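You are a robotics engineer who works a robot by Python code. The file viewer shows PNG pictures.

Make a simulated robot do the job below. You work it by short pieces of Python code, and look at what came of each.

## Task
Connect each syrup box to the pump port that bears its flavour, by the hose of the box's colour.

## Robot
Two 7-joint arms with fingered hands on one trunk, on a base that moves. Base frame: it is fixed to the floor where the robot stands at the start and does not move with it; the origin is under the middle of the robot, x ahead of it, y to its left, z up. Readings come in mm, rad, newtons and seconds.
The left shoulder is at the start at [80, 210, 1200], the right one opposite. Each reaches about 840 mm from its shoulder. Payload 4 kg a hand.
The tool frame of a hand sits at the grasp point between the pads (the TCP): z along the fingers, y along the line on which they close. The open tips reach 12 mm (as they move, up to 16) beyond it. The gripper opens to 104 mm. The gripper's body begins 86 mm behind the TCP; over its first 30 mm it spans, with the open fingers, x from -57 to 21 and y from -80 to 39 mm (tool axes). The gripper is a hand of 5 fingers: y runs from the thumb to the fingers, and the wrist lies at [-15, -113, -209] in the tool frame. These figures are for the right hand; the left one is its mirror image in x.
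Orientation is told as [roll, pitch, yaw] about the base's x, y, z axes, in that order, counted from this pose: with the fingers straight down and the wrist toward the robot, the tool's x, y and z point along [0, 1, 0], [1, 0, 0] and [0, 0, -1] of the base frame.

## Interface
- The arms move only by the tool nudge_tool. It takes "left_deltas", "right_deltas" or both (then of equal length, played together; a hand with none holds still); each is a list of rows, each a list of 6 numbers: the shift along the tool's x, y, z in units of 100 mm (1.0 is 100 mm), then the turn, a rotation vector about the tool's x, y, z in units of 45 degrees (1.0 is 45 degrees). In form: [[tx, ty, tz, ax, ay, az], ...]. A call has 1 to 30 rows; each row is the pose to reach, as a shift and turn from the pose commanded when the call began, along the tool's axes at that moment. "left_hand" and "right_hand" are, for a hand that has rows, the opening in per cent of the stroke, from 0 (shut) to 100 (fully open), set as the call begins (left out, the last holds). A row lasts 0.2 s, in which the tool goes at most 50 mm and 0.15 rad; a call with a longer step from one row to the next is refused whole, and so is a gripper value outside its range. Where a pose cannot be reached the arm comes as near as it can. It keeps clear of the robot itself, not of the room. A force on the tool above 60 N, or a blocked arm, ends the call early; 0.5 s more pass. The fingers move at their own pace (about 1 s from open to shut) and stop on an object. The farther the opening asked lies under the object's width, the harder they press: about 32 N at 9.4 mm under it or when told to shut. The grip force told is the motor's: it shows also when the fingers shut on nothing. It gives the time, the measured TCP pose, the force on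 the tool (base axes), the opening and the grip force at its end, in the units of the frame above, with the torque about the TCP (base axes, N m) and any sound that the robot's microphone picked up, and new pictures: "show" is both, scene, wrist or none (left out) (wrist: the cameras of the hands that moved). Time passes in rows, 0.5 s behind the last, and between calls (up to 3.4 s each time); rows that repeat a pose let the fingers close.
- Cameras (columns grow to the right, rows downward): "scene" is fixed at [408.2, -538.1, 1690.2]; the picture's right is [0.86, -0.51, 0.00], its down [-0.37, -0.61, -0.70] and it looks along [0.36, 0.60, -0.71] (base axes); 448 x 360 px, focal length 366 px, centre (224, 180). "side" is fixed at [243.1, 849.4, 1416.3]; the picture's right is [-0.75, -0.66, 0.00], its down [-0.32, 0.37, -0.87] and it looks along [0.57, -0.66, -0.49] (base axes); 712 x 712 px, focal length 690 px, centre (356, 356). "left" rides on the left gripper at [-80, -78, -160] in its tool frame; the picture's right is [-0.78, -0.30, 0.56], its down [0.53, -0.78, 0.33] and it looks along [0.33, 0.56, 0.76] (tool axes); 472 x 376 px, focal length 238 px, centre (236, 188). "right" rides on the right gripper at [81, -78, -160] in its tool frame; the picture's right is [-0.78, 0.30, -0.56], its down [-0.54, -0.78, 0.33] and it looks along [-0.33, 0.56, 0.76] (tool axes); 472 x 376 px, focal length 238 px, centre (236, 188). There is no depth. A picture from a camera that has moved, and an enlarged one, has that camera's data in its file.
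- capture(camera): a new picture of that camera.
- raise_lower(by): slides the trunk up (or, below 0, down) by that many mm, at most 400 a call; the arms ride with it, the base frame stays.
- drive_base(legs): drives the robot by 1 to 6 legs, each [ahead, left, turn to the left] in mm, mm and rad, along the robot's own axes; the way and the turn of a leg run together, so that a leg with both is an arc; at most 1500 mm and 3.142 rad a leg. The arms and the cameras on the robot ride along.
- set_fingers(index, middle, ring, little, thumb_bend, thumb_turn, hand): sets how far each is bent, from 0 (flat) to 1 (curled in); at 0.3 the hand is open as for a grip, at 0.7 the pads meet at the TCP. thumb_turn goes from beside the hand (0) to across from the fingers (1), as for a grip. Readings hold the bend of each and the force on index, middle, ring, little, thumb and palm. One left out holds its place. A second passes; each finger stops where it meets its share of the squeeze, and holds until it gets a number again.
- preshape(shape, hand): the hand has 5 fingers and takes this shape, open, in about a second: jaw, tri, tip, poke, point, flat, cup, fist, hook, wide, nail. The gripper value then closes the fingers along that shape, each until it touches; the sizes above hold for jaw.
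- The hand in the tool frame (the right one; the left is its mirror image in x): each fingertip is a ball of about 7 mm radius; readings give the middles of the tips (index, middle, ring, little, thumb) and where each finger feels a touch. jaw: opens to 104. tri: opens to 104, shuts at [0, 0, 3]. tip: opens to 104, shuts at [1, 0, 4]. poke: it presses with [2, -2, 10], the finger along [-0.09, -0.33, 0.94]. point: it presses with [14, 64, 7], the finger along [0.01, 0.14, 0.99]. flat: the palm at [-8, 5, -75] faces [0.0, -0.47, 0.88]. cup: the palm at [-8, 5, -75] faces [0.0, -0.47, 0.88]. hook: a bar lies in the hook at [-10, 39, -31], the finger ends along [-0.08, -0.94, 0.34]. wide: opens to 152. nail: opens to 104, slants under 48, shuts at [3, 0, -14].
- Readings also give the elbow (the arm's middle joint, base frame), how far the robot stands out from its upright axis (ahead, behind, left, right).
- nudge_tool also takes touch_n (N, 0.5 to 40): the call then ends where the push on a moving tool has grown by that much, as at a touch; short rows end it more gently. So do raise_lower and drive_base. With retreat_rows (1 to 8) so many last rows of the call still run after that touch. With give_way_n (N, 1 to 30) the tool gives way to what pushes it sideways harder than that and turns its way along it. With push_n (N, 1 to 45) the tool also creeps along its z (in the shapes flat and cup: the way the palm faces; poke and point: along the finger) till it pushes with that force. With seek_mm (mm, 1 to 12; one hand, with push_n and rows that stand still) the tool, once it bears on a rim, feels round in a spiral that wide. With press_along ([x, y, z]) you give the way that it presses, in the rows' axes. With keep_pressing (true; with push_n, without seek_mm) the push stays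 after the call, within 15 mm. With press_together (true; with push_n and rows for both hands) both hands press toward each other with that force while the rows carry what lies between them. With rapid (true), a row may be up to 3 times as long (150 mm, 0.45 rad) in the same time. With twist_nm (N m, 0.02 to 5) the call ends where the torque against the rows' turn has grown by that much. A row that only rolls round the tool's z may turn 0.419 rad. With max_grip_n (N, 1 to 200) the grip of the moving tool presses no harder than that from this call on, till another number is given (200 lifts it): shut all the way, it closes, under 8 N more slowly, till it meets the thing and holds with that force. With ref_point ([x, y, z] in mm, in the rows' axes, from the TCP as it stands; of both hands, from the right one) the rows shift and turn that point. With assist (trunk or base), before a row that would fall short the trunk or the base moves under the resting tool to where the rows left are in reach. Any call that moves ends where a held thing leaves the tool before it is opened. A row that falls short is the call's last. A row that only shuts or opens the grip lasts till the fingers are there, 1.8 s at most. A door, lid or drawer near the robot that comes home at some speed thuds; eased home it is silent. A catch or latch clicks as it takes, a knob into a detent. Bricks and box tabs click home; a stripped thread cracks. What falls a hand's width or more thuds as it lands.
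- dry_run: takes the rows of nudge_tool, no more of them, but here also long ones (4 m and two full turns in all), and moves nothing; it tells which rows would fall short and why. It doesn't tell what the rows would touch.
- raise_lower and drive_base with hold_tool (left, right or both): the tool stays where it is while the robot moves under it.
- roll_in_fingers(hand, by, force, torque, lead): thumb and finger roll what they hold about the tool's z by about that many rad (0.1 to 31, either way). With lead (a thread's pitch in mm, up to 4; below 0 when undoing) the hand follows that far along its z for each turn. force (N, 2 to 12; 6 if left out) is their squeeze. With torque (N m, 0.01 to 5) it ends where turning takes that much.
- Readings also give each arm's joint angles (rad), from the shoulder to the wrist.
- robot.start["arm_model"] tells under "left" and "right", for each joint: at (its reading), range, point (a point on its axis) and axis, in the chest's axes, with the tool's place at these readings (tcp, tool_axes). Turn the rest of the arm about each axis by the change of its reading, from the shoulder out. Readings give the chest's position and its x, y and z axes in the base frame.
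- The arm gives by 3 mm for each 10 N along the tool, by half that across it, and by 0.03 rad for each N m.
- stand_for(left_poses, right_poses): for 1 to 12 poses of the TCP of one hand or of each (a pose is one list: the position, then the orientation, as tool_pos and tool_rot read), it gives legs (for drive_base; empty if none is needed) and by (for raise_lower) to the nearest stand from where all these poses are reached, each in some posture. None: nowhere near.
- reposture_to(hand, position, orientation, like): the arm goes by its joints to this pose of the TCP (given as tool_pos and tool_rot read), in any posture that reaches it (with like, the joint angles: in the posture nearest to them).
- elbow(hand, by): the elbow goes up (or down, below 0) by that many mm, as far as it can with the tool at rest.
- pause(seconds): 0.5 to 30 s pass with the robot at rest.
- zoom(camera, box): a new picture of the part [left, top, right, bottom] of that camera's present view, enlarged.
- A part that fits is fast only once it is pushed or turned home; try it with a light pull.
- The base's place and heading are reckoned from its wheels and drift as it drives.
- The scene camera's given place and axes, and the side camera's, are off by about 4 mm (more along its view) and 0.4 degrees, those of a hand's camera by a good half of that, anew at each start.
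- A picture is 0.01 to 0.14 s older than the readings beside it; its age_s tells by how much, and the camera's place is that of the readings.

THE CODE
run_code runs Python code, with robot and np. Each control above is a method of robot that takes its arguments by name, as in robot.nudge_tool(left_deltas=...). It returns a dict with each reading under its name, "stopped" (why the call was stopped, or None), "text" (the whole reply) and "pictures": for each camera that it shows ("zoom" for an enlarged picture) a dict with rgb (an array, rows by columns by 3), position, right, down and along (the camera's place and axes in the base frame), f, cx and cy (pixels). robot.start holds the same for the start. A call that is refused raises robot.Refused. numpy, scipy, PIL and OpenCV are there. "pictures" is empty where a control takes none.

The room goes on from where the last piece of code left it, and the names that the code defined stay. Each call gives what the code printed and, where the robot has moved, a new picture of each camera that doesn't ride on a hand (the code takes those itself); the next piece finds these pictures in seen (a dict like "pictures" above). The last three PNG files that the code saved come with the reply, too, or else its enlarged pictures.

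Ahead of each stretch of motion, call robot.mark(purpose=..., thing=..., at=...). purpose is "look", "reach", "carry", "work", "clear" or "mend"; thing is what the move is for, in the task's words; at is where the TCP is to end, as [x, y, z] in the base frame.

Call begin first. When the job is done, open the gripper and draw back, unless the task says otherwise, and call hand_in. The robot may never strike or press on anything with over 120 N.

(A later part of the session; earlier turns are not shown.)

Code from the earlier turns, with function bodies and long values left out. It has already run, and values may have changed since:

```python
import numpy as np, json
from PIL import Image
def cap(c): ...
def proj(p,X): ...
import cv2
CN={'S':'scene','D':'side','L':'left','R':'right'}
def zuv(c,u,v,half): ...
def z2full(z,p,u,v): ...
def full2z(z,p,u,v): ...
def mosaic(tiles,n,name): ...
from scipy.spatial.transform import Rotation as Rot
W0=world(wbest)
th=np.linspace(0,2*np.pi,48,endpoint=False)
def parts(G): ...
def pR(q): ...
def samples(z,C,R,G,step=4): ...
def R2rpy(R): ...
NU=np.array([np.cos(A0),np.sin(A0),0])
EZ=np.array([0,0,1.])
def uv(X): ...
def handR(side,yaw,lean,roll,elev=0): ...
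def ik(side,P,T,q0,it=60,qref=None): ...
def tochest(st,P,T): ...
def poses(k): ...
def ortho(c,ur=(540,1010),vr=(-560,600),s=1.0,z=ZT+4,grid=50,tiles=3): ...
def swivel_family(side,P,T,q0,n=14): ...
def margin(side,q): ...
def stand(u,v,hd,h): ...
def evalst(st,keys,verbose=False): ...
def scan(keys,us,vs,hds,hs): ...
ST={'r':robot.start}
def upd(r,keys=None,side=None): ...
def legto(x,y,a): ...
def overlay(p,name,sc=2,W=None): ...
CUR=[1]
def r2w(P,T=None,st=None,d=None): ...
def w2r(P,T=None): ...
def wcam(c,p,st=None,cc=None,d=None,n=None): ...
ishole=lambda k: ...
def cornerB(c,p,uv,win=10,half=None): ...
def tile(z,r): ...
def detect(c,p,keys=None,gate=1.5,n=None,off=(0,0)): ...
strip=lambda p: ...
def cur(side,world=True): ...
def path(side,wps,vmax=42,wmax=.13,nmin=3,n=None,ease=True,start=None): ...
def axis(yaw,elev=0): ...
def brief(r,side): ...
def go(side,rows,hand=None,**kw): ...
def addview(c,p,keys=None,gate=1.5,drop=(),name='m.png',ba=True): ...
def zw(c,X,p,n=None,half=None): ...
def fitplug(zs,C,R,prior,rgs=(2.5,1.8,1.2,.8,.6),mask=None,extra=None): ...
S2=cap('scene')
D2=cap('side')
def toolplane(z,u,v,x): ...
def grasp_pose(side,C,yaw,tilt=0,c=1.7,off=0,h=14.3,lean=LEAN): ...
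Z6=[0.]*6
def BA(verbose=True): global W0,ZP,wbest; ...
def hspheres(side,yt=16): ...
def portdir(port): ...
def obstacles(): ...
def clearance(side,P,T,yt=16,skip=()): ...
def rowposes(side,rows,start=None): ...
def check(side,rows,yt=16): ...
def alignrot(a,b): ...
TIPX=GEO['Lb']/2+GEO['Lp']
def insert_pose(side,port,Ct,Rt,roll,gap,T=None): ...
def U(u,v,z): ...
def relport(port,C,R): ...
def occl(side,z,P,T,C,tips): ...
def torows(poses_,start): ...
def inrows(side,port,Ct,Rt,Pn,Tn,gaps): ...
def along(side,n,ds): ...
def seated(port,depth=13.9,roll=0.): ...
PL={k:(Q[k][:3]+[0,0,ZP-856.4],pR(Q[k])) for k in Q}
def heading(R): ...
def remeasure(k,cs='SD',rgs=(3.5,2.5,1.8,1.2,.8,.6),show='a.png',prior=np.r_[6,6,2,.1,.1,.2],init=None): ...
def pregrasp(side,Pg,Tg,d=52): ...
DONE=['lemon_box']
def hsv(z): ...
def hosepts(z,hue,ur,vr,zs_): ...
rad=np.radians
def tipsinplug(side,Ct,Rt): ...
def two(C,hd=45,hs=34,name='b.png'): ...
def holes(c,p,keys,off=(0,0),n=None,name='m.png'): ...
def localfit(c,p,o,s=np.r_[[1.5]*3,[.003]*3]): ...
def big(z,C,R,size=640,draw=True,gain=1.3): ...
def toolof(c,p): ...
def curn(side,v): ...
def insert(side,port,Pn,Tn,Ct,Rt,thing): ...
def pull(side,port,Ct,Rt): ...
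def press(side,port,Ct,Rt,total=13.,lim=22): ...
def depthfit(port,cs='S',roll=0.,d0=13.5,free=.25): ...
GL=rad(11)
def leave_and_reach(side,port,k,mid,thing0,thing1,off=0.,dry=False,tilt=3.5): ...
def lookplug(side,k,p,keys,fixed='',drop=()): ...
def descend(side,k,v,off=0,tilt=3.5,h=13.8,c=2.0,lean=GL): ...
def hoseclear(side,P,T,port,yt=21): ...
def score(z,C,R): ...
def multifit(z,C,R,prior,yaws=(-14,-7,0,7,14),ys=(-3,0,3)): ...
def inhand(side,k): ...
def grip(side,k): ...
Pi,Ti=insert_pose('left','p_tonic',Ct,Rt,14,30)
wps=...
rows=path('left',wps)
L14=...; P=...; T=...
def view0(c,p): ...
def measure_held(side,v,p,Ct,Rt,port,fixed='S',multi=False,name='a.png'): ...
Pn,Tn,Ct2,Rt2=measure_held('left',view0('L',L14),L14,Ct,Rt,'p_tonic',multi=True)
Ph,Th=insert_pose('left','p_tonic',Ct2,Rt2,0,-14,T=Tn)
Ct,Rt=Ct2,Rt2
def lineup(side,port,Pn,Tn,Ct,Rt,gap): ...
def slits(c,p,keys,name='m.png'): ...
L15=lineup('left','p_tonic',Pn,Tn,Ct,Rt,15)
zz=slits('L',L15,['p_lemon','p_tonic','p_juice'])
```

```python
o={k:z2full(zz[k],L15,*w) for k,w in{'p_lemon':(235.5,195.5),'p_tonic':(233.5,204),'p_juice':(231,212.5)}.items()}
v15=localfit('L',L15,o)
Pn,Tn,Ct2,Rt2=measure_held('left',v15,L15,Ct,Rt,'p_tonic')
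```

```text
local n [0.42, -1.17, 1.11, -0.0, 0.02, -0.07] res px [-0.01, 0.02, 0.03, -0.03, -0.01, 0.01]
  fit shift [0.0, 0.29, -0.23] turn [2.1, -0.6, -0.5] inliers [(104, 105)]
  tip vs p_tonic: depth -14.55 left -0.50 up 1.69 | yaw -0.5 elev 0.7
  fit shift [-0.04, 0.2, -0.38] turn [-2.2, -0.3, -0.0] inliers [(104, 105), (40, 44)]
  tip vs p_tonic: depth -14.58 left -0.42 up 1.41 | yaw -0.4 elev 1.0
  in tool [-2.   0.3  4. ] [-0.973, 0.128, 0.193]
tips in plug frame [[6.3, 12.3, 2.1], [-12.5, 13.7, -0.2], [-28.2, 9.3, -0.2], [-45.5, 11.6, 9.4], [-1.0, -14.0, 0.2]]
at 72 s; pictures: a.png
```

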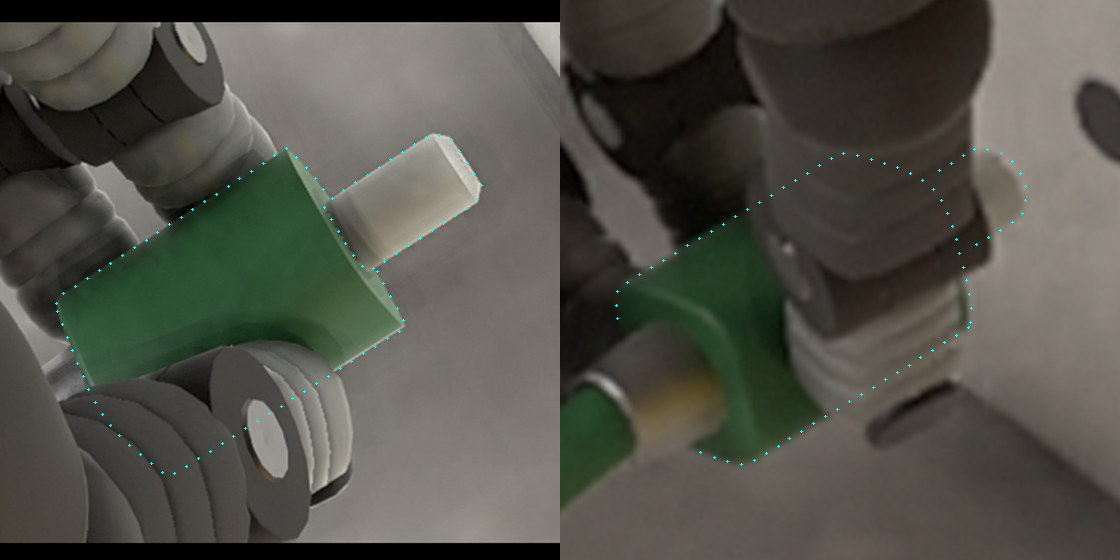

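```python
def insert(side,port,Pn,Tn,Ct,Rt,thing,up=.3):
    n=axis(portdir(port));g0=-(Pn+Tn@(Ct+Rt[:,0]*TIPX)-W0[port])@n
    robot.mark(purpose='work',thing=thing,at=w2r(insert_pose(side,port,Ct,Rt,0,-14,T=Tn)[0]).round().tolist())
    gaps=np.linspace(g0,-8,int(np.ceil((g0+8)/3.4))+1)[1:]
    ps=[insert_pose(side,port,Ct,Rt,0,g,T=Tn) for g in gaps]
    r=go(side,torows([(P+EZ*up,T) for P,T in ps],(Pn,Tn)),touch_n=8)
    P,T=cur(side);d=relport(port,P+T@Ct,T@Rt)[0]
    if d<3.2 or r['stopped']: print('CHECK FIRST');return False
    return press(side,port,Ct,Rt,13)
def pull(side,port,Ct,Rt):
    n=axis(portdir(port));F=-np.array(ST['r'][side+'_wrist_force'])@n
    d=max(F,0)*.5+3.5
    r=go(side,along(side,n,[-d/2,-d,-d,-d]))
    P,T=cur(side);relport(port,P+T@Ct,T@Rt);print('pull N',round(np.array(r[side+'_wrist_force'])@n,1))
Ct,Rt=Ct2,Rt2
ok=insert('left','p_tonic',Pn,Tn,Ct,Rt,'green hose plug into the TONIC pump port');print(ok)
if ok:
    pull('left','p_tonic',Ct,Rt);mosaic(depthfit('p_tonic','S',-25),1,'a.png')
P,T=cur('left');two(P+T@Ct,40,28)
```

```text
t=73.9 left uv=[960.4 -43.1 904.5] F=[-2.6, 0.1, 0.7] M=[0.0, -0.01, -0.01] gap=7.1 grip=31.9 ff=[19.8, 8.8, 0.5, 0.0, 31.4, 0.1]
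  q [0.67, 0.75, -0.559, 0.939, -0.04, -1.403, 1.655] elbow [ 591.1  -63.8 1098.4]
  >> left joints allow a turn about the tool's z of: [2.618, -0.698]
  tip vs p_tonic: depth 6.51 left -0.91 up 1.24 | yaw 0.1 elev -0.2
t=75.6 left uv=[967.6 -43.  903. ] F=[-13.3, -1.9, 2.1] M=[-0.01, 0.0, 0.01] gap=6.8 grip=31.7 ff=[20.4, 9.2, 1.1, 0.0, 33.3, 0.0]
  q [0.644, 0.792, -0.55, 0.862, -0.03, -1.381, 1.658] elbow [ 601.7  -63.8 1106.1]
  >> left joints allow a turn about the tool's z of: [2.443, -0.698]
  >> heard: snap
  tip vs p_tonic: depth 13.78 left -0.65 up -0.40 | yaw 0.2 elev -0.5
[[-6.7, 9.5, 5.6], [11.6, 7.8, 2.9], [22.5, 3.0, 0.8], None, [-1.7, -7.5, 2.4]]
True
t=76.5 left uv=[967.1 -42.4 903.5] F=[5.6, 0.8, 0.6] M=[-0.01, -0.03, -0.02] gap=6.8 grip=32.3 ff=[20.0, 8.6, 0.1, 0.1, 30.8, 0.0]
  q [0.663, 0.761, -0.552, 0.922, -0.042, -1.388, 1.655] elbow [ 593.6  -62.4 1100.9]
  >> left joints allow a turn about the tool's z of: [2.443, -0.698]
  tip vs p_tonic: depth 13.28 left -0.24 up 0.46 | yaw -0.1 elev 0.2
pull N 5.7
  fit shift [1.41, -0.04, -0.06] turn [2.8, -0.3, -0.6] inliers [(36, 36)]
  tip vs p_tonic: depth 14.91 left -0.26 up 0.20 | yaw -0.4 elev 0.5
at 77 s; pictures: scene, side, a.png, b.png
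```

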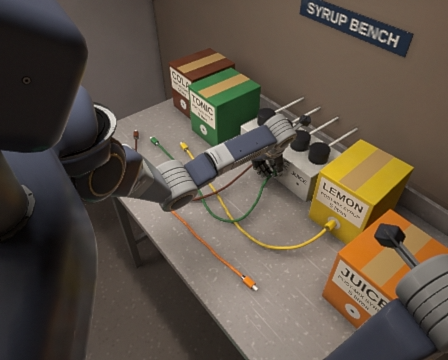

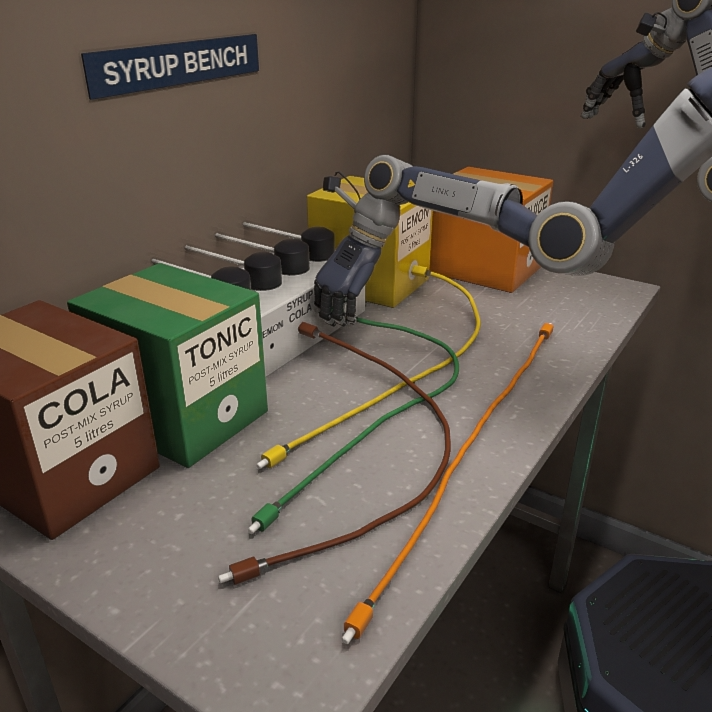

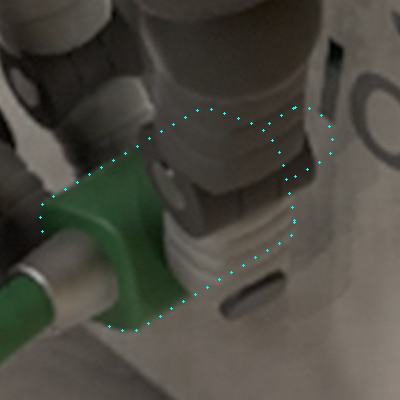

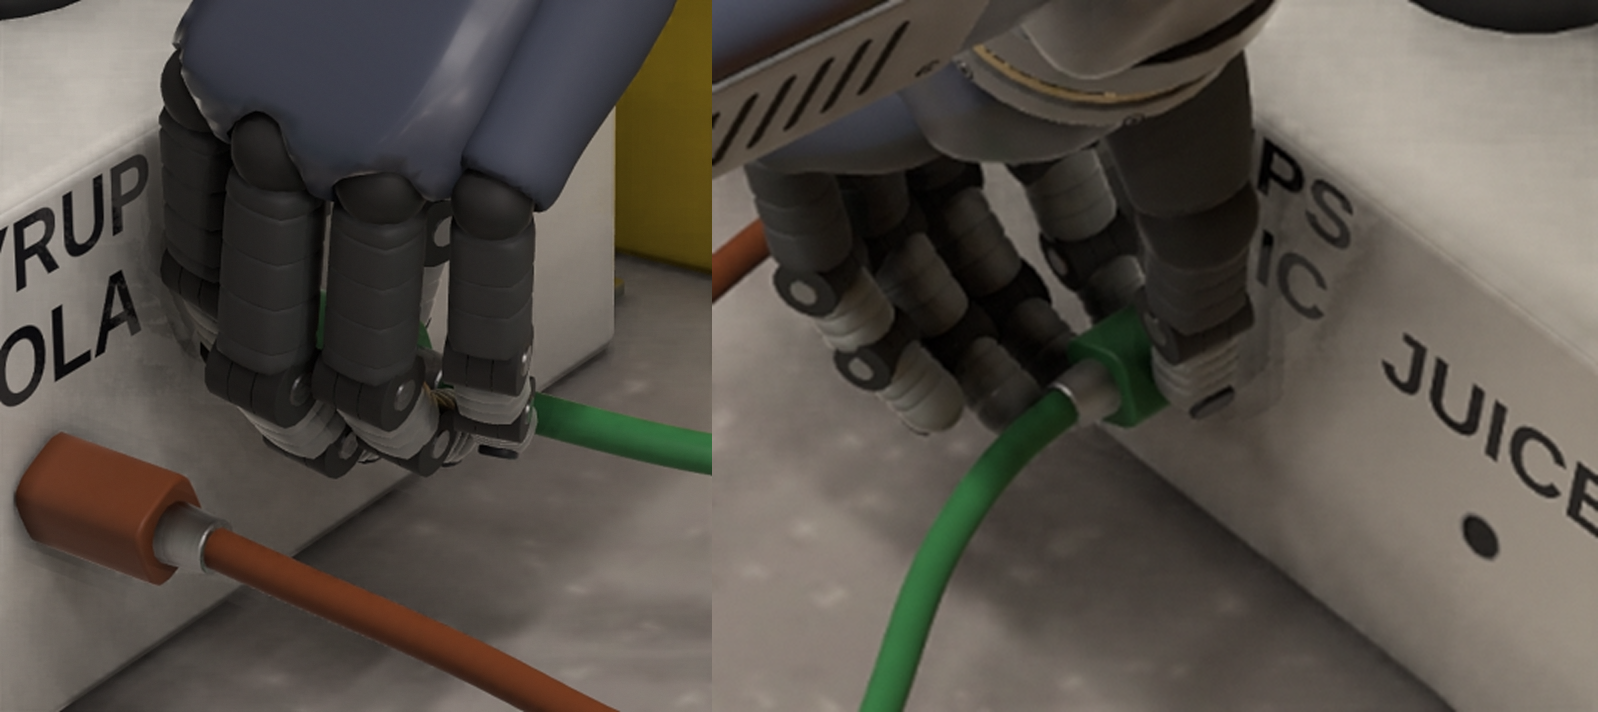

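```python
DONE.append('p_tonic')
remeasure('oB',show=None)
mid=[(U(840,-110,975),handR('left',rad(-25),rad(13),rad(10)))]
leave_and_reach('left','p_tonic','oB',mid,'','',dry=True)
leave_and_reach('left','p_tonic','oB',mid,'green hose plug in the TONIC pump port','orange hose plug')
L16=cap('left');overlay(wcam('L',L16),'a.png')
v16=lookplug('left','oB',L16,['p_','lemon_l','juice_l','juice_box'])
```

```text
fit shift [-0.02, 0.01, 0.0] turn [0.0, 0.0, 0.0] inliers [(127, 139), (78, 81)]
oB [ 672.2 -258.   858.9] yaw -76.6 elev -1.3 roll 3.0
15 rows [(1.8, 'pump', 1), (17.1, 'pump', 1), (45.3, 'pump', 1), (72.4, 'pump', 1), (98.6, 'pump', 1), (125.3, 'pump', 1), (139.1, 'lemon', 1), (148.8, 'lemon', 2), (163.5, 'lemon', 2), (174.7, 'juice', 22), (171.3, 'juice', 1), (159.0, 'juice', 1), (152.9, 'juice', 2), (151.7, 'juice', 2), (151.1, 'juice', 2)]
every row is in reach
left 
t=79.4 left uv=[955.  -34.8 933.1] F=[-0.1, -0.6, -0.5] M=[0.0, 0.0, 0.04] gap=26.6 grip=0.1 ff=[0.0, 0.1, 0.0, 0.0, 0.0, 0.1]
  q [0.702, 0.75, -0.536, 1.04, -0.038, -1.489, 1.604] elbow [ 589.6  -60.2 1096.8]
  >> left joints allow a turn about the tool's z of: [2.618, -0.873]
t=83.6 left uv=[ 649.3 -271.6  906.2] F=[0.2, -0.3, 0.2] M=[-0.04, -0.01, -0.01] gap=26.6 grip=0.1 ff=[0.1, 0.0, 0.0, 0.0, 0.0, 0.0]
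  q [0.414, -0.611, -0.438, 2.098, -0.384, -0.819, 0.499] elbow [ 231.2 -152.5 1092.2]
  >> left joints allow a turn about the tool's z of: [2.094, 0.0]
  local n [-0.12, 0.31, 0.81, -0.1, 0.03, -0.03] res px [0.05, -0.03, 0.01, 0.02, -0.04, -0.01, -0.02, 0.05, 0.02, -0.01]
  fit shift [0.2, 0.01, -0.1] turn [-1.5, -1.3, -0.5] inliers [(136, 136)]
[ 672.3 -258.2  858.8] -77.16544826422401 [-0.1  1.5]
at 84 s; pictures: scene, side, a.png, m.png, b.png
```

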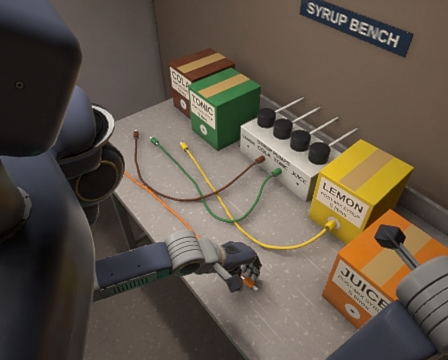

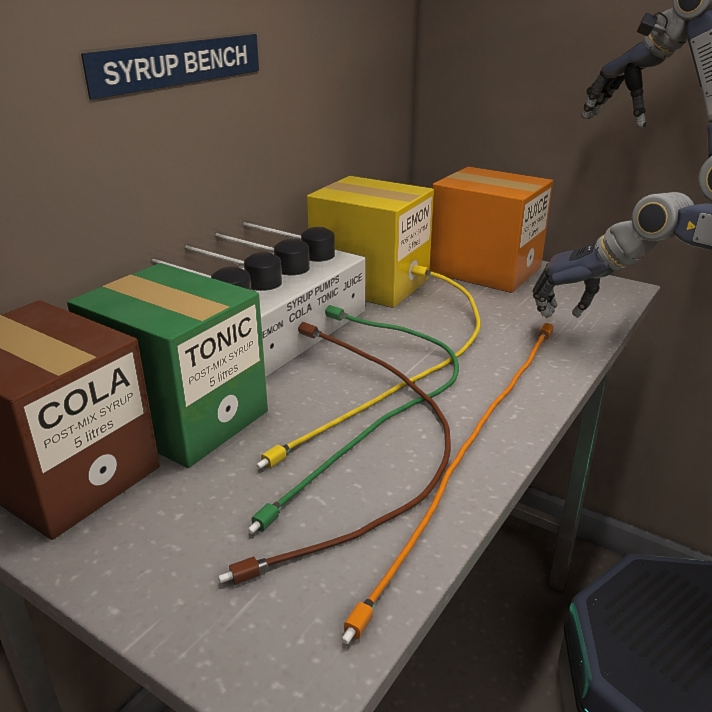

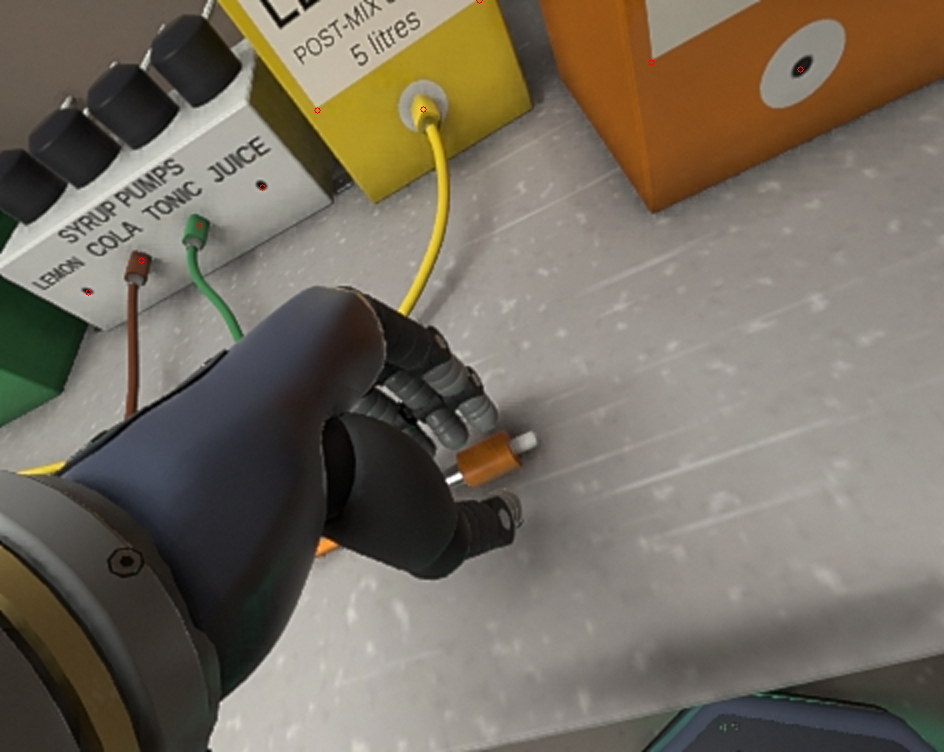

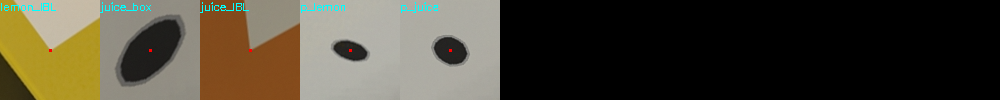

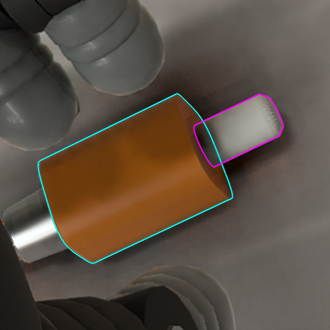

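```python
def descend(side,k,v,off=-1.4,tilt=3.5,h=14.2,c=2.0,lean=GL,dyaw=3):
    C,R=PL[k];Pn,Tn=curn(side,v);s=1 if side=='left' else -1
    Pg,Tg=grasp_pose(side,C,heading(R)+s*rad(dyaw),tilt=np.radians(tilt),off=off,h=h,c=c,lean=lean)
    rows=path(side,[(Pg+EZ*20,Tg),(Pg,Tg)],vmax=8,wmax=.03,start=(Pn,Tn))
    print(robot.dry_run(**{side+'_deltas':rows})['text'].split('fingertips')[0])
    r=go(side,rows,touch_n=4);print('  touch',r.get(side+'_touch'))
    return inhand(side,k)
def grip(side,k):
    r=go(side,[Z6,Z6,Z6],0);print(r[side+'_fingertips'],r.get(side+'_touch'));return inhand(side,k)
Ct,Rt=descend('left','oB',v16)
if abs(Ct[0]+1)<1.3 and -.5<Ct[1]<2.8 and Ct[2]<6.5:
    Ct,Rt=grip('left','oB')
    Ph,Th=insert_pose('left','juice_box',Ct,Rt,35,-14);print('home',clearance('left',Ph,Th,13.5),clearance('left',Ph,Th,skip=range(4)))
```

```text
every row is in reach
left 
t=86.5 left uv=[ 670.6 -256.1  866.7] F=[-0.6, -0.9, 0.6] M=[0.0, -0.03, 0.01] gap=26.6 grip=0.1 ff=[0.0, 0.1, 0.1, 0.1, 0.0, 0.0]
  q [0.438, -0.546, -0.38, 1.948, -0.349, -0.716, 0.515] elbow [ 242.4 -154.2 1085.6]
  >> left joints allow a turn about the tool's z of: [2.443, 0.0]
  touch None
  best score 137
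in tool [-1.1  0.4  6.6] [-0.981, -0.049, 0.187] lean 10.8
tips in plug frame [[3.3, 19.4, 4.4], [-14.0, 19.0, 1.2], [-29.3, 17.9, 2.6], [-47.6, 19.3, 11.7], [-1.2, -21.5, 2.3]]
at 86 s; pictures: scene, side, a.png
```

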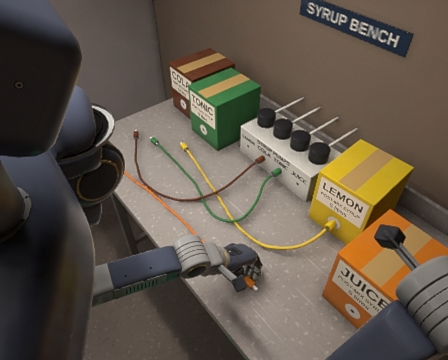

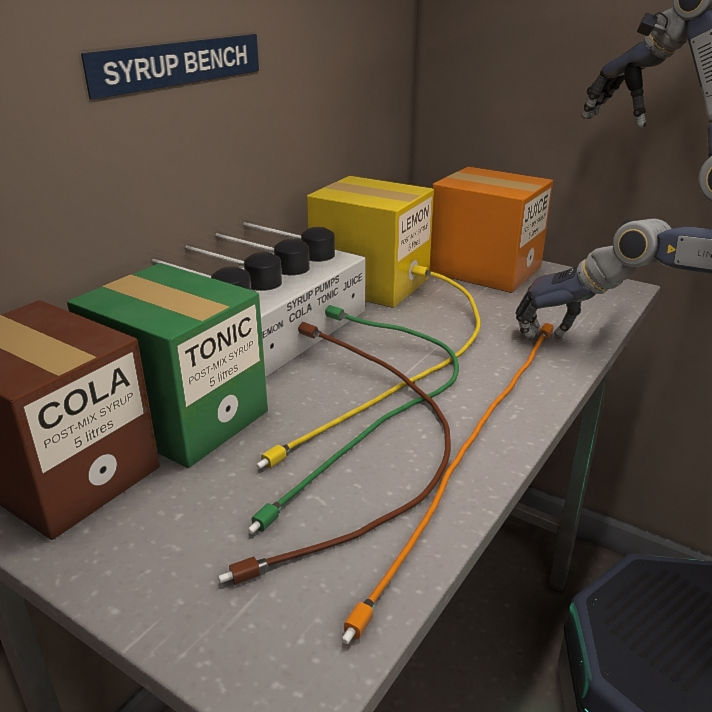

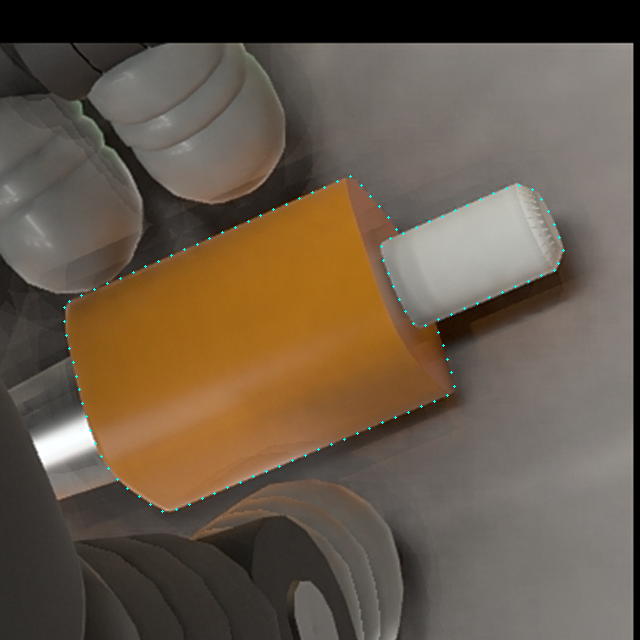

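```python
P,T=cur('left');a_=T@Rt[:,0]
d=-EZ*2.0+a_*1.0
r=go('left',[np.r_[T.T@d/100,0,0,0].tolist()]);print(r.get('left_touch'))
Ct,Rt=grip('left','oB')
Ph,Th=insert_pose('left','juice_box',Ct,Rt,35,-14);print('home',clearance('left',Ph,Th,13.5),clearance('left',Ph,Th,skip=range(4)))
P,T=cur('left');Pi,Ti=insert_pose('left','juice_box',Ct,Rt,33,36)
wps=[(P+EZ*35,T),(U(668,-370,935),handR('left',rad(-62),GL,rad(8))),(U(682,-462,922),handR('left',rad(-20),GL,rad(27))),(Pi,Ti)]
rows=path('left',wps);check('left',rows)
```

```text
t=87.1 left uv=[ 669.7 -258.2  864. ] F=[-0.1, 0.4, 0.6] M=[0.01, -0.01, 0.01] gap=26.6 grip=0.2 ff=[0.0, 0.0, 0.0, 0.1, 0.1, 0.0]
  q [0.443, -0.546, -0.387, 1.941, -0.358, -0.712, 0.524] elbow [ 245.  -158.4 1086.3]
  >> left joints allow a turn about the tool's z of: [2.443, 0.0]
None
t=89.0 left uv=[ 670.5 -256.9  864.9] F=[-1.2, 0.6, 2.2] M=[0.02, -0.01, 0.01] gap=6.6 grip=31.9 ff=[19.0, 12.2, 0.8, 0.1, 32.6, 0.0]
  q [0.442, -0.546, -0.387, 1.941, -0.358, -0.712, 0.522] elbow [ 245.  -158.4 1086.3]
  >> left joints allow a turn about the tool's z of: [2.443, 0.0]
[[-8.1, 13.2, 5.8], [9.8, 12.1, 5.4], [27.2, 7.4, 0.3], [43.4, 7.1, -12.0], [-2.4, -13.1, 3.0]] [[-8.6, 9.4, 5.1], [10.6, 8.5, 5.6], [22.1, 3.0, 1.4], None, [-2.7, -9.7, 3.4]]
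  best score 106
in tool [-1.6 -0.4  4.8] [-0.983, 0.056, 0.177] lean 10.2
tips in plug frame [[7.4, 13.2, 1.6], [-10.4, 13.3, -1.2], [-28.6, 9.5, 0.3], [-46.7, 9.2, 9.6], [-0.2, -12.8, 0.7]]
home (-0.0, 'juice', 1) (7.5, 'juice', 12)
16 rows [(152.8, 'juice', 2), (149.5, 'juice', 2), (122.0, 'juice', 2), (97.0, 'juice', 2), (81.1, 'juice', 2), (74.8, 'juice', 3), (71.3, 'juice', 3), (70.1, 'juice', 3), (69.7, 'juice', 3), (69.9, 'juice', 3), (70.7, 'juice', 3), (71.2, 'juice', 3), (64.3, 'juice', 22), (53.6, 'juice', 22), (46.1, 'juice', 22), (42.9, 'juice', 22)]
every row is in reach
left
at 89 s; pictures: scene, side, a.png
```

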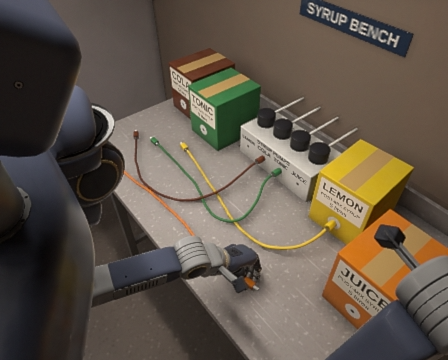

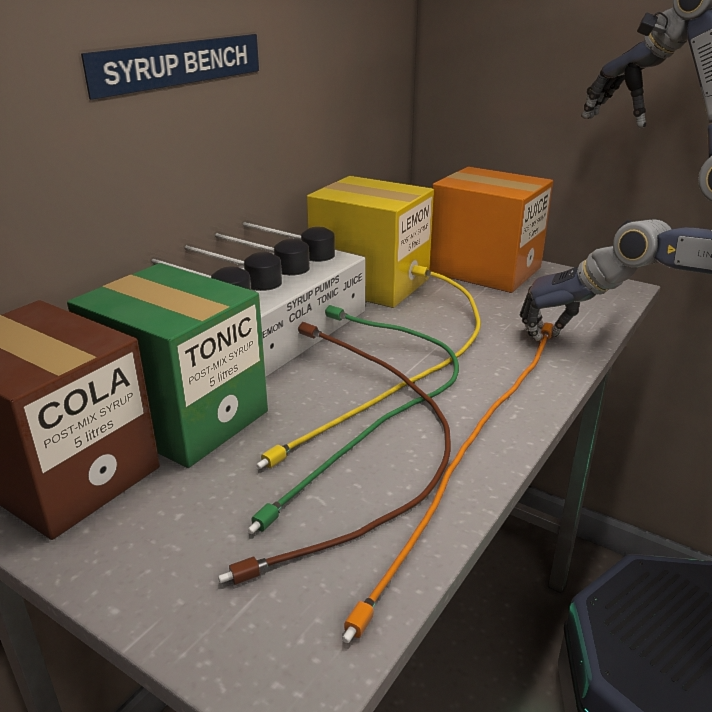

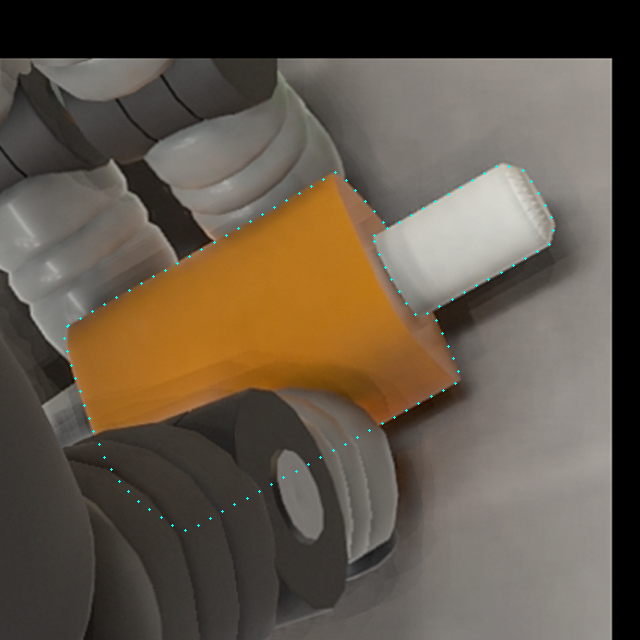

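```python
robot.mark(purpose='carry',thing='orange hose plug to the JUICE box',at=w2r(Ph).round().tolist())
r=go('left',rows);print(r['left_fingertips'],r.get('left_touch'))
L17=cap('left');overlay(wcam('L',L17),'b.png')
Pn,Tn,Ct2,Rt2=measure_held('left',view0('L',L17),L17,Ct,Rt,'juice_box',fixed='',multi=True)
two(Pn+Tn@Ct2,name='c.png')
```

```text
t=92.8 left uv=[ 724.8 -468.   901.5] F=[-1.0, -0.4, 0.0] M=[0.04, -0.05, -0.03] gap=6.2 grip=31.4 ff=[19.4, 9.5, 1.0, 0.0, 31.5, 0.0]
  q [-0.093, 0.508, -0.719, 1.367, 0.136, -1.728, 2.73] elbow [ 539.1 -185.  1060.7]
  >> left joints allow a turn about the tool's z of: [1.745, -2.269]
[[-6.9, 13.2, 5.1], [11.8, 12.4, 5.5], [26.6, 6.2, 0.1], [41.4, 5.9, -11.4], [-2.4, -13.1, 3.0]] [[-7.0, 9.6, 4.8], [10.4, 7.3, 4.0], [22.9, 2.6, 1.1], None, [-2.0, -8.8, 3.9]]
  best score 99
  tip vs juice_box: depth -34.30 left 1.02 up -1.79 | yaw 2.9 elev 4.1
  in tool [-0.4  0.7  6.2] [-0.994, 0.056, 0.097]
tips in plug frame [[7.0, 11.7, 3.5], [-11.5, 12.3, 1.4], [-27.1, 6.4, 4.5], [-43.0, 5.5, 14.4], [0.9, -14.2, 1.3]]
at 93 s; pictures: scene, side, b.png, a.png, c.png
```

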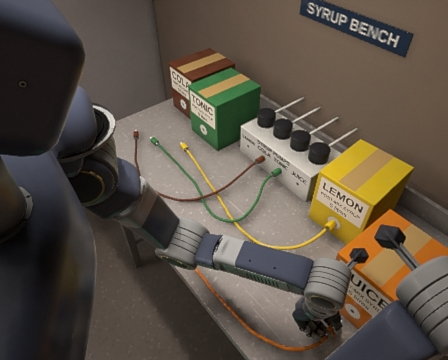

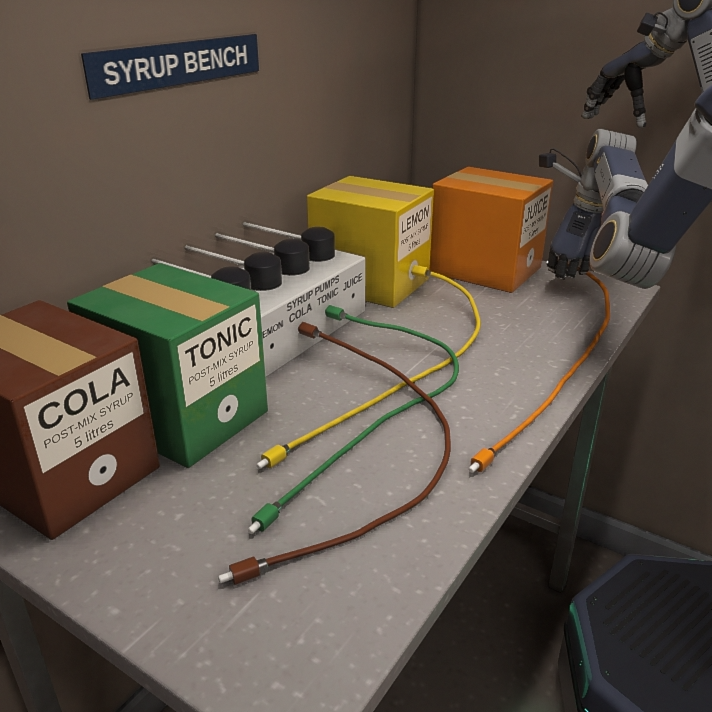

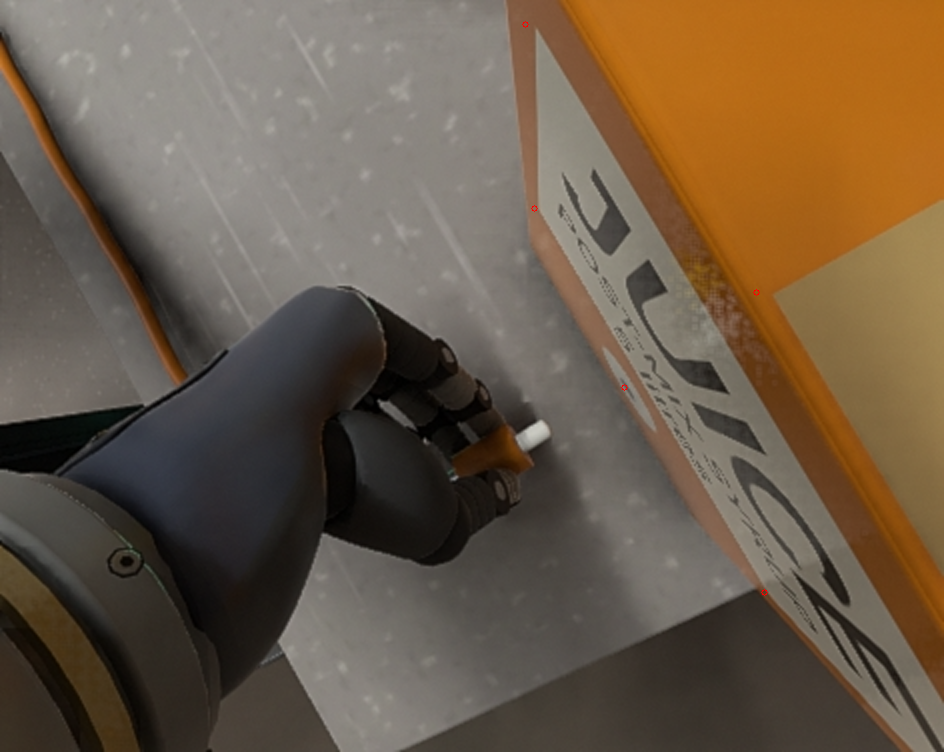

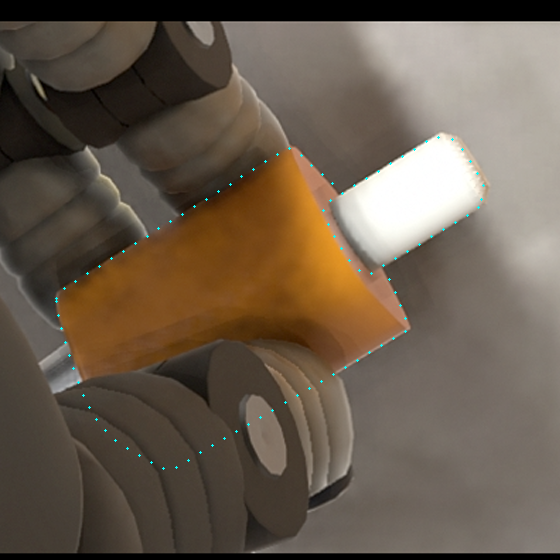

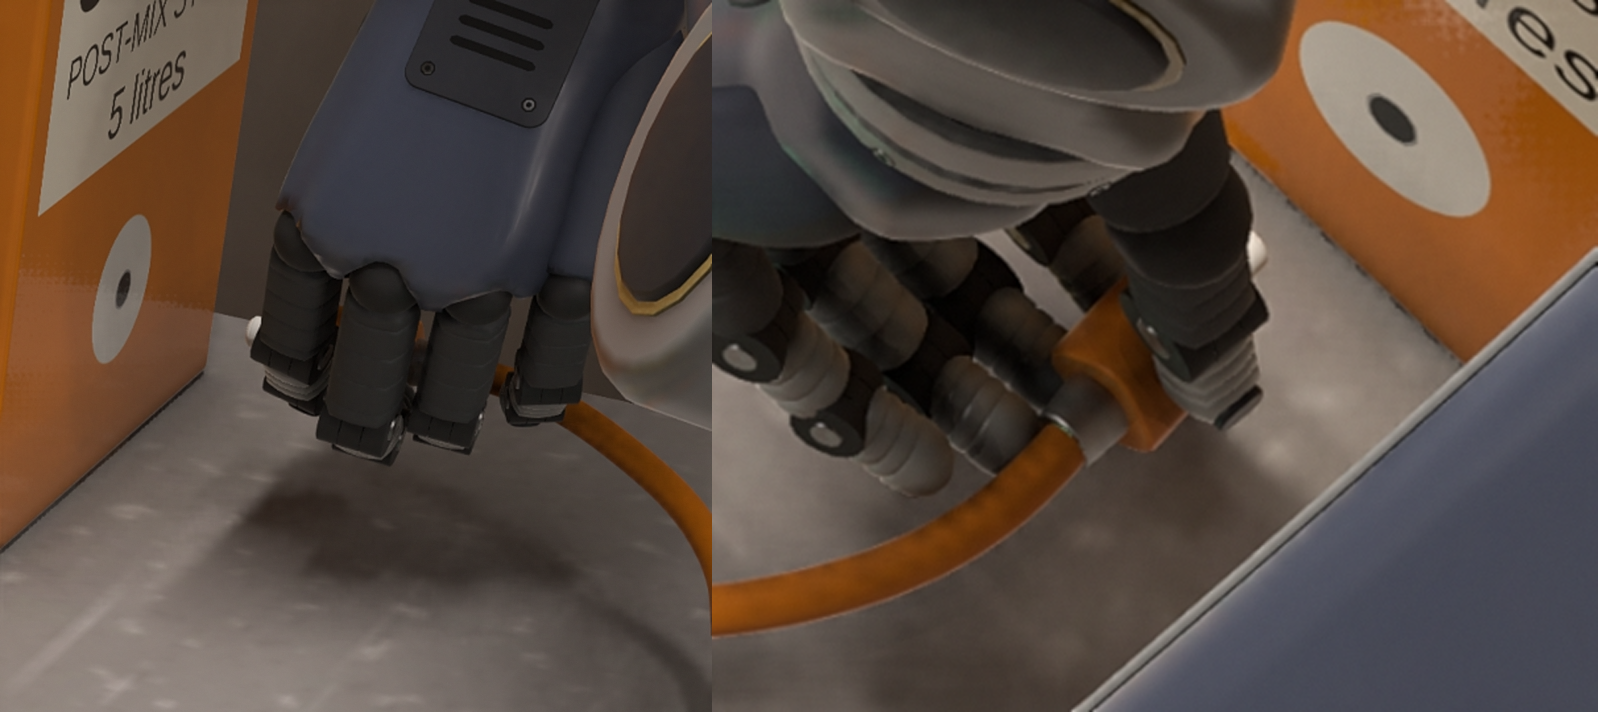

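```python
o={}
o['juice_tFL'],t1=cornerB('left',L17,np.array([775,296])/2)
z1=zuv('left',268,15,25);z2=zuv('left',269,103,25);z3=zuv('left',315,195,25);z4=zuv('left',386,297,25)
mosaic([z['rgb'] for z in(z1,z2,z3,z4)],2,'m.png');print(o)
```

```text
{'juice_tFL': array([386., 148.], dtype=float32)}
at 93 s; pictures: m.png
```

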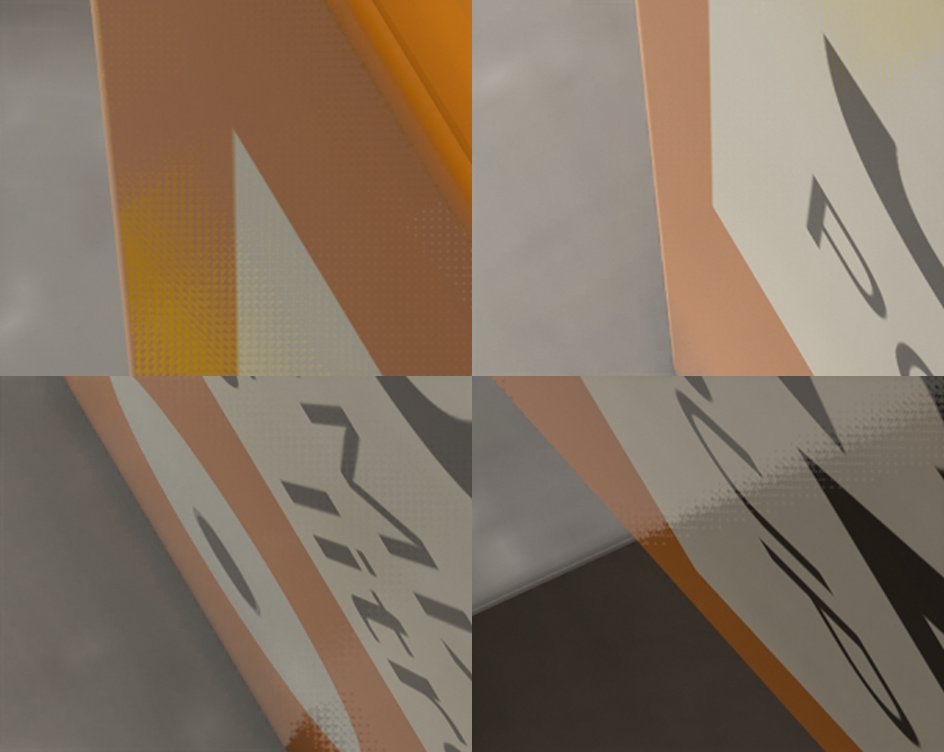

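```python
o.update({'juice_lTL':z2full(z1,L17,233,127),'juice_lBL':z2full(z2,L17,241,206),'juice_box':z2full(z3,L17,227.5,561.5-376),'juice_lBR':z2full(z4,L17,695-472,569-376)})
v17=localfit('L',L17,o)
Pn,Tn,Ct3,Rt3=measure_held('left',v17,L17,Ct2-[0,0,1.5],Rt2@Rot.from_euler('y',rad(2)).as_matrix(),'juice_box',fixed='S')
C,R=Pn+Tn@Ct3,Tn@Rt3
zD=zw('D',C,D2,half=40);Image.fromarray(big(zD,C,R,500)).save('b.png')
Ph,Th=insert_pose('left','juice_box',Ct3,Rt3,0,-14,T=Tn);print('home',clearance('left',Ph,Th,13.5),clearance('left',Ph,Th,skip=range(4)))
```

```text
local n [-1.46, -0.45, 0.39, 0.07, 0.04, 0.07] res px [-0.1, 0.04, 0.15, -0.05, -0.11, -0.05, -0.13, -0.02, 0.18, 0.03]
  fit shift [0.19, 0.28, -1.55] turn [-0.6, -2.0, -0.0] inliers [(97, 107)]
  tip vs juice_box: depth -35.20 left 2.27 up -2.10 | yaw 2.8 elev 4.2
  fit shift [0.18, -0.37, 0.4] turn [-2.1, -0.9, -0.3] inliers [(95, 106), (39, 54)]
  tip vs juice_box: depth -35.10 left 2.46 up -1.11 | yaw 3.2 elev 5.1
  in tool [-0.6  0.5  5.9] [-0.995, 0.052, 0.08]
tips in plug frame [[6.9, 11.9, 3.6], [-11.8, 12.5, 1.8], [-27.3, 6.4, 4.9], [-42.9, 4.9, 15.1], [0.8, -13.9, 0.3]]
home (-4.8, 'juice', 3) (-1.3, 'juice', 16)
at 93 s; pictures: a.png, b.png
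```

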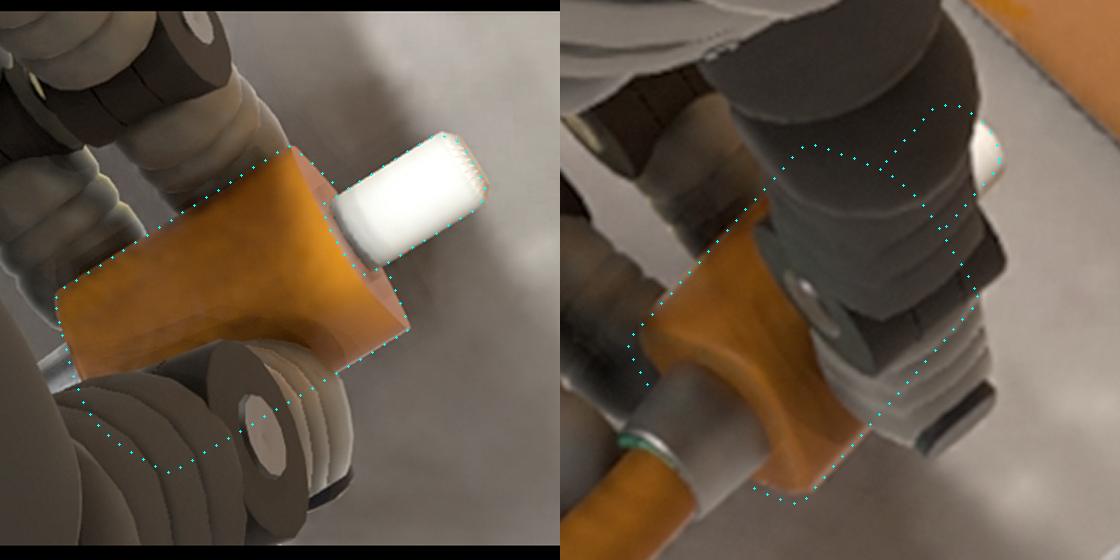

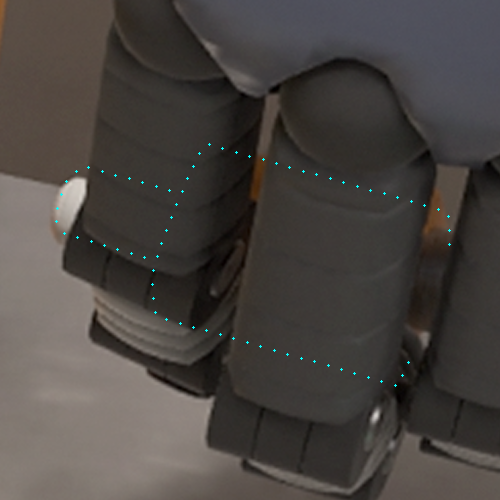

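```python
_samples=samples
def samples(z,C,R,G,step=4):
    out=_samples(z,C,R,G,step)
    cl=R.T@(z['position']-C)
    if cl[0]>G['Lb']/2+3:      # near edge of the front face, and the pin's root
        P=parts(G);n_=len(th);d=cl[1:]/np.linalg.norm(cl[1:]);ax2=proj(z,C+R[:,0]*20)-proj(z,C+R[:,0]*10)
        U=proj(z,P['body']@R.T+C)
        for i in range(n_):
            j=(i+1)%n_
            if np.array([np.cos(th[i]+.065),np.sin(th[i]+.065)])@d>.35:
                a,b=U[n_+i],U[n_+j];e=b-a;nn=np.array([e[1],-e[0]])/np.linalg.norm(e)
                out.append(('body',n_+i,n_+j,.5,nn*np.sign(nn@ax2),(a+b)/2))
    return out
zL=zw('L',C+R[:,0]*5,L17,v17['n']);zS=zw('S',C,S2,half=28)
res_=[]
for e in(0,3,6):
    c,r_=fitplug([zL],C+[0,0,e*.25],R@Rot.from_euler('y',rad(e)).as_matrix(),np.r_[3,3,2,.15,.1,.15],rgs=(.8,.6,.6,.5));relport('juice_box',c,r_);res_.append((c,r_))
c,r_=fitplug([zL,zS,zD],*res_[1],np.r_[3,3,2,.15,.1,.15],rgs=(1.0,.8,.6,.5));relport('juice_box',c,r_)
mosaic([big(zL,*res_[0],600),big(zL,c,r_,600),big(zS,c,r_,600),big(zD,c,r_,600)],2,'a.png')
```

```text
fit shift [-0.29, 0.63, -0.73] turn [1.9, 0.3, -0.1] inliers [(107, 113)]
  tip vs juice_box: depth -35.29 left 2.23 up -2.18 | yaw 2.9 elev 5.0
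  fit shift [-0.29, 1.13, -1.25] turn [1.8, -2.6, 0.0] inliers [(106, 113)]
  tip vs juice_box: depth -35.29 left 2.23 up -2.19 | yaw 2.9 elev 4.9
  fit shift [0.29, 0.56, -0.31] turn [3.9, -1.0, 3.5] inliers [(116, 124)]
  tip vs juice_box: depth -34.67 left 2.17 up -3.08 | yaw 2.2 elev -0.8
  fit shift [0.27, -0.53, 0.66] turn [0.2, -0.6, -0.2] inliers [(104, 112), (40, 54), (17, 27)]
  tip vs juice_box: depth -35.13 left 2.46 up -1.05 | yaw 3.2 elev 5.5
at 93 s; pictures: a.png
```

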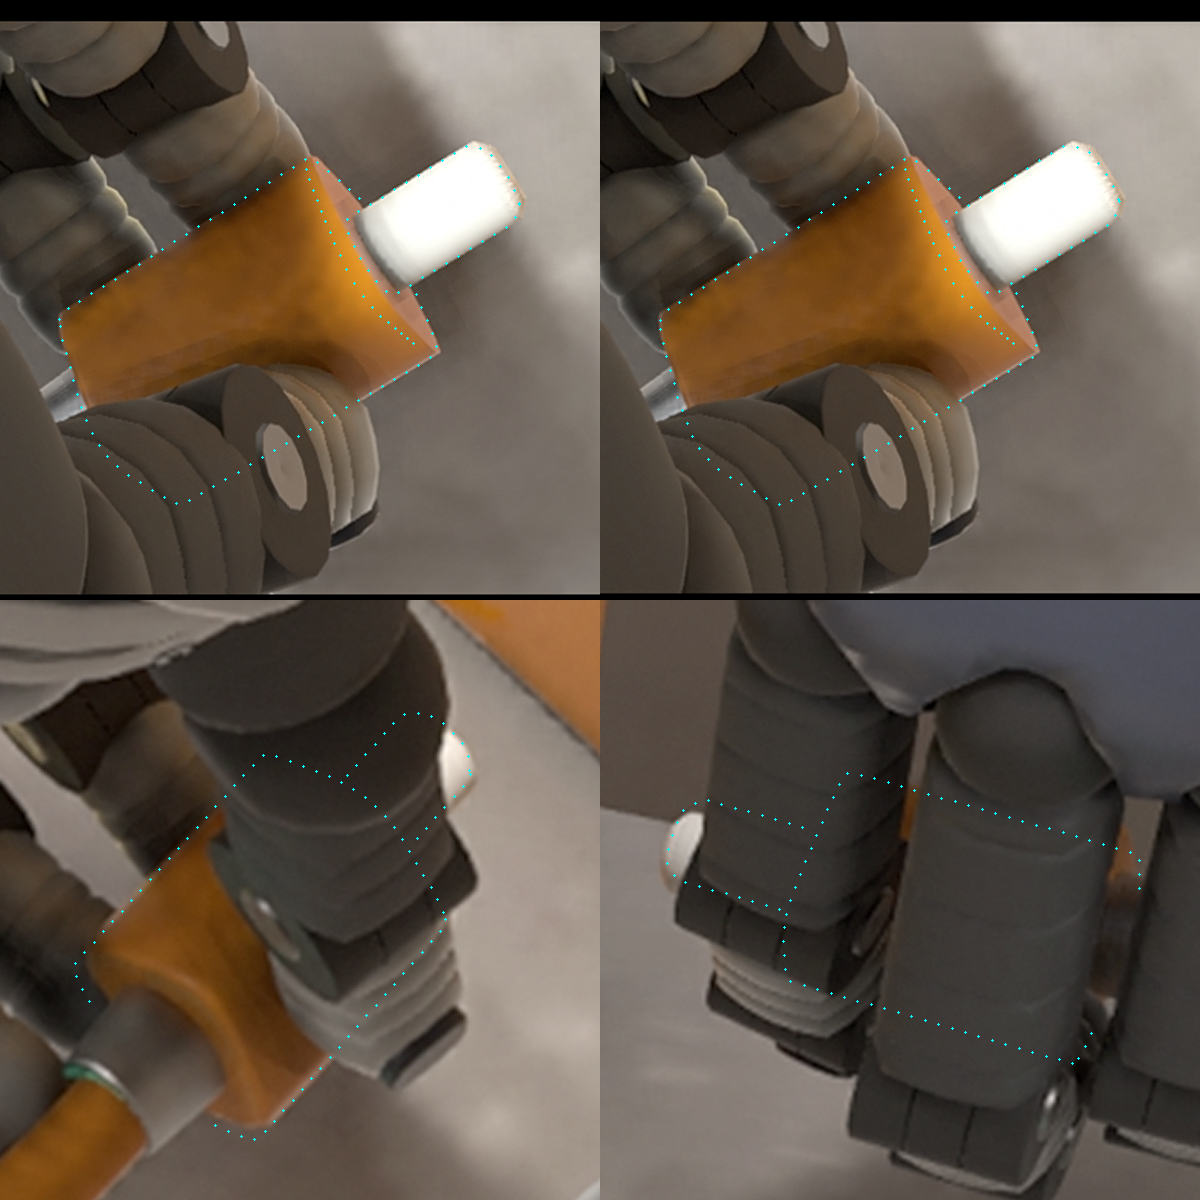

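```python
c,r_=fitplug([zL,zS,zD],*res_[2],np.r_[3,3,2,.15,.1,.15],rgs=(.9,.7,.6,.5));relport('juice_box',c,r_)
mosaic([big(z,c,r_,500) for z in(zL,zS,zD)],3,'a.png')
Ct3,Rt3=Tn.T@(c-Pn),Tn.T@r_;print(Ct3,Rt3[:,0].round(3).tolist())
Ph,Th=insert_pose('left','juice_box',Ct3,Rt3,0,-14,T=Tn);print('home',clearance('left',Ph,Th,13.5),clearance('left',Ph,Th,skip=range(4)))
```

```text
fit shift [0.08, -0.22, -0.06] turn [-4.3, -0.7, 0.3] inliers [(120, 123), (32, 60), (23, 27)]
  tip vs juice_box: depth -34.60 left 2.29 up -2.84 | yaw 2.9 elev -0.5
[-1.2 -0.1  5.2] [-0.981, 0.102, 0.163]
home (-1.6, 'juice', 1) (7.8, 'juice', 16)
at 93 s; pictures: a.png
```

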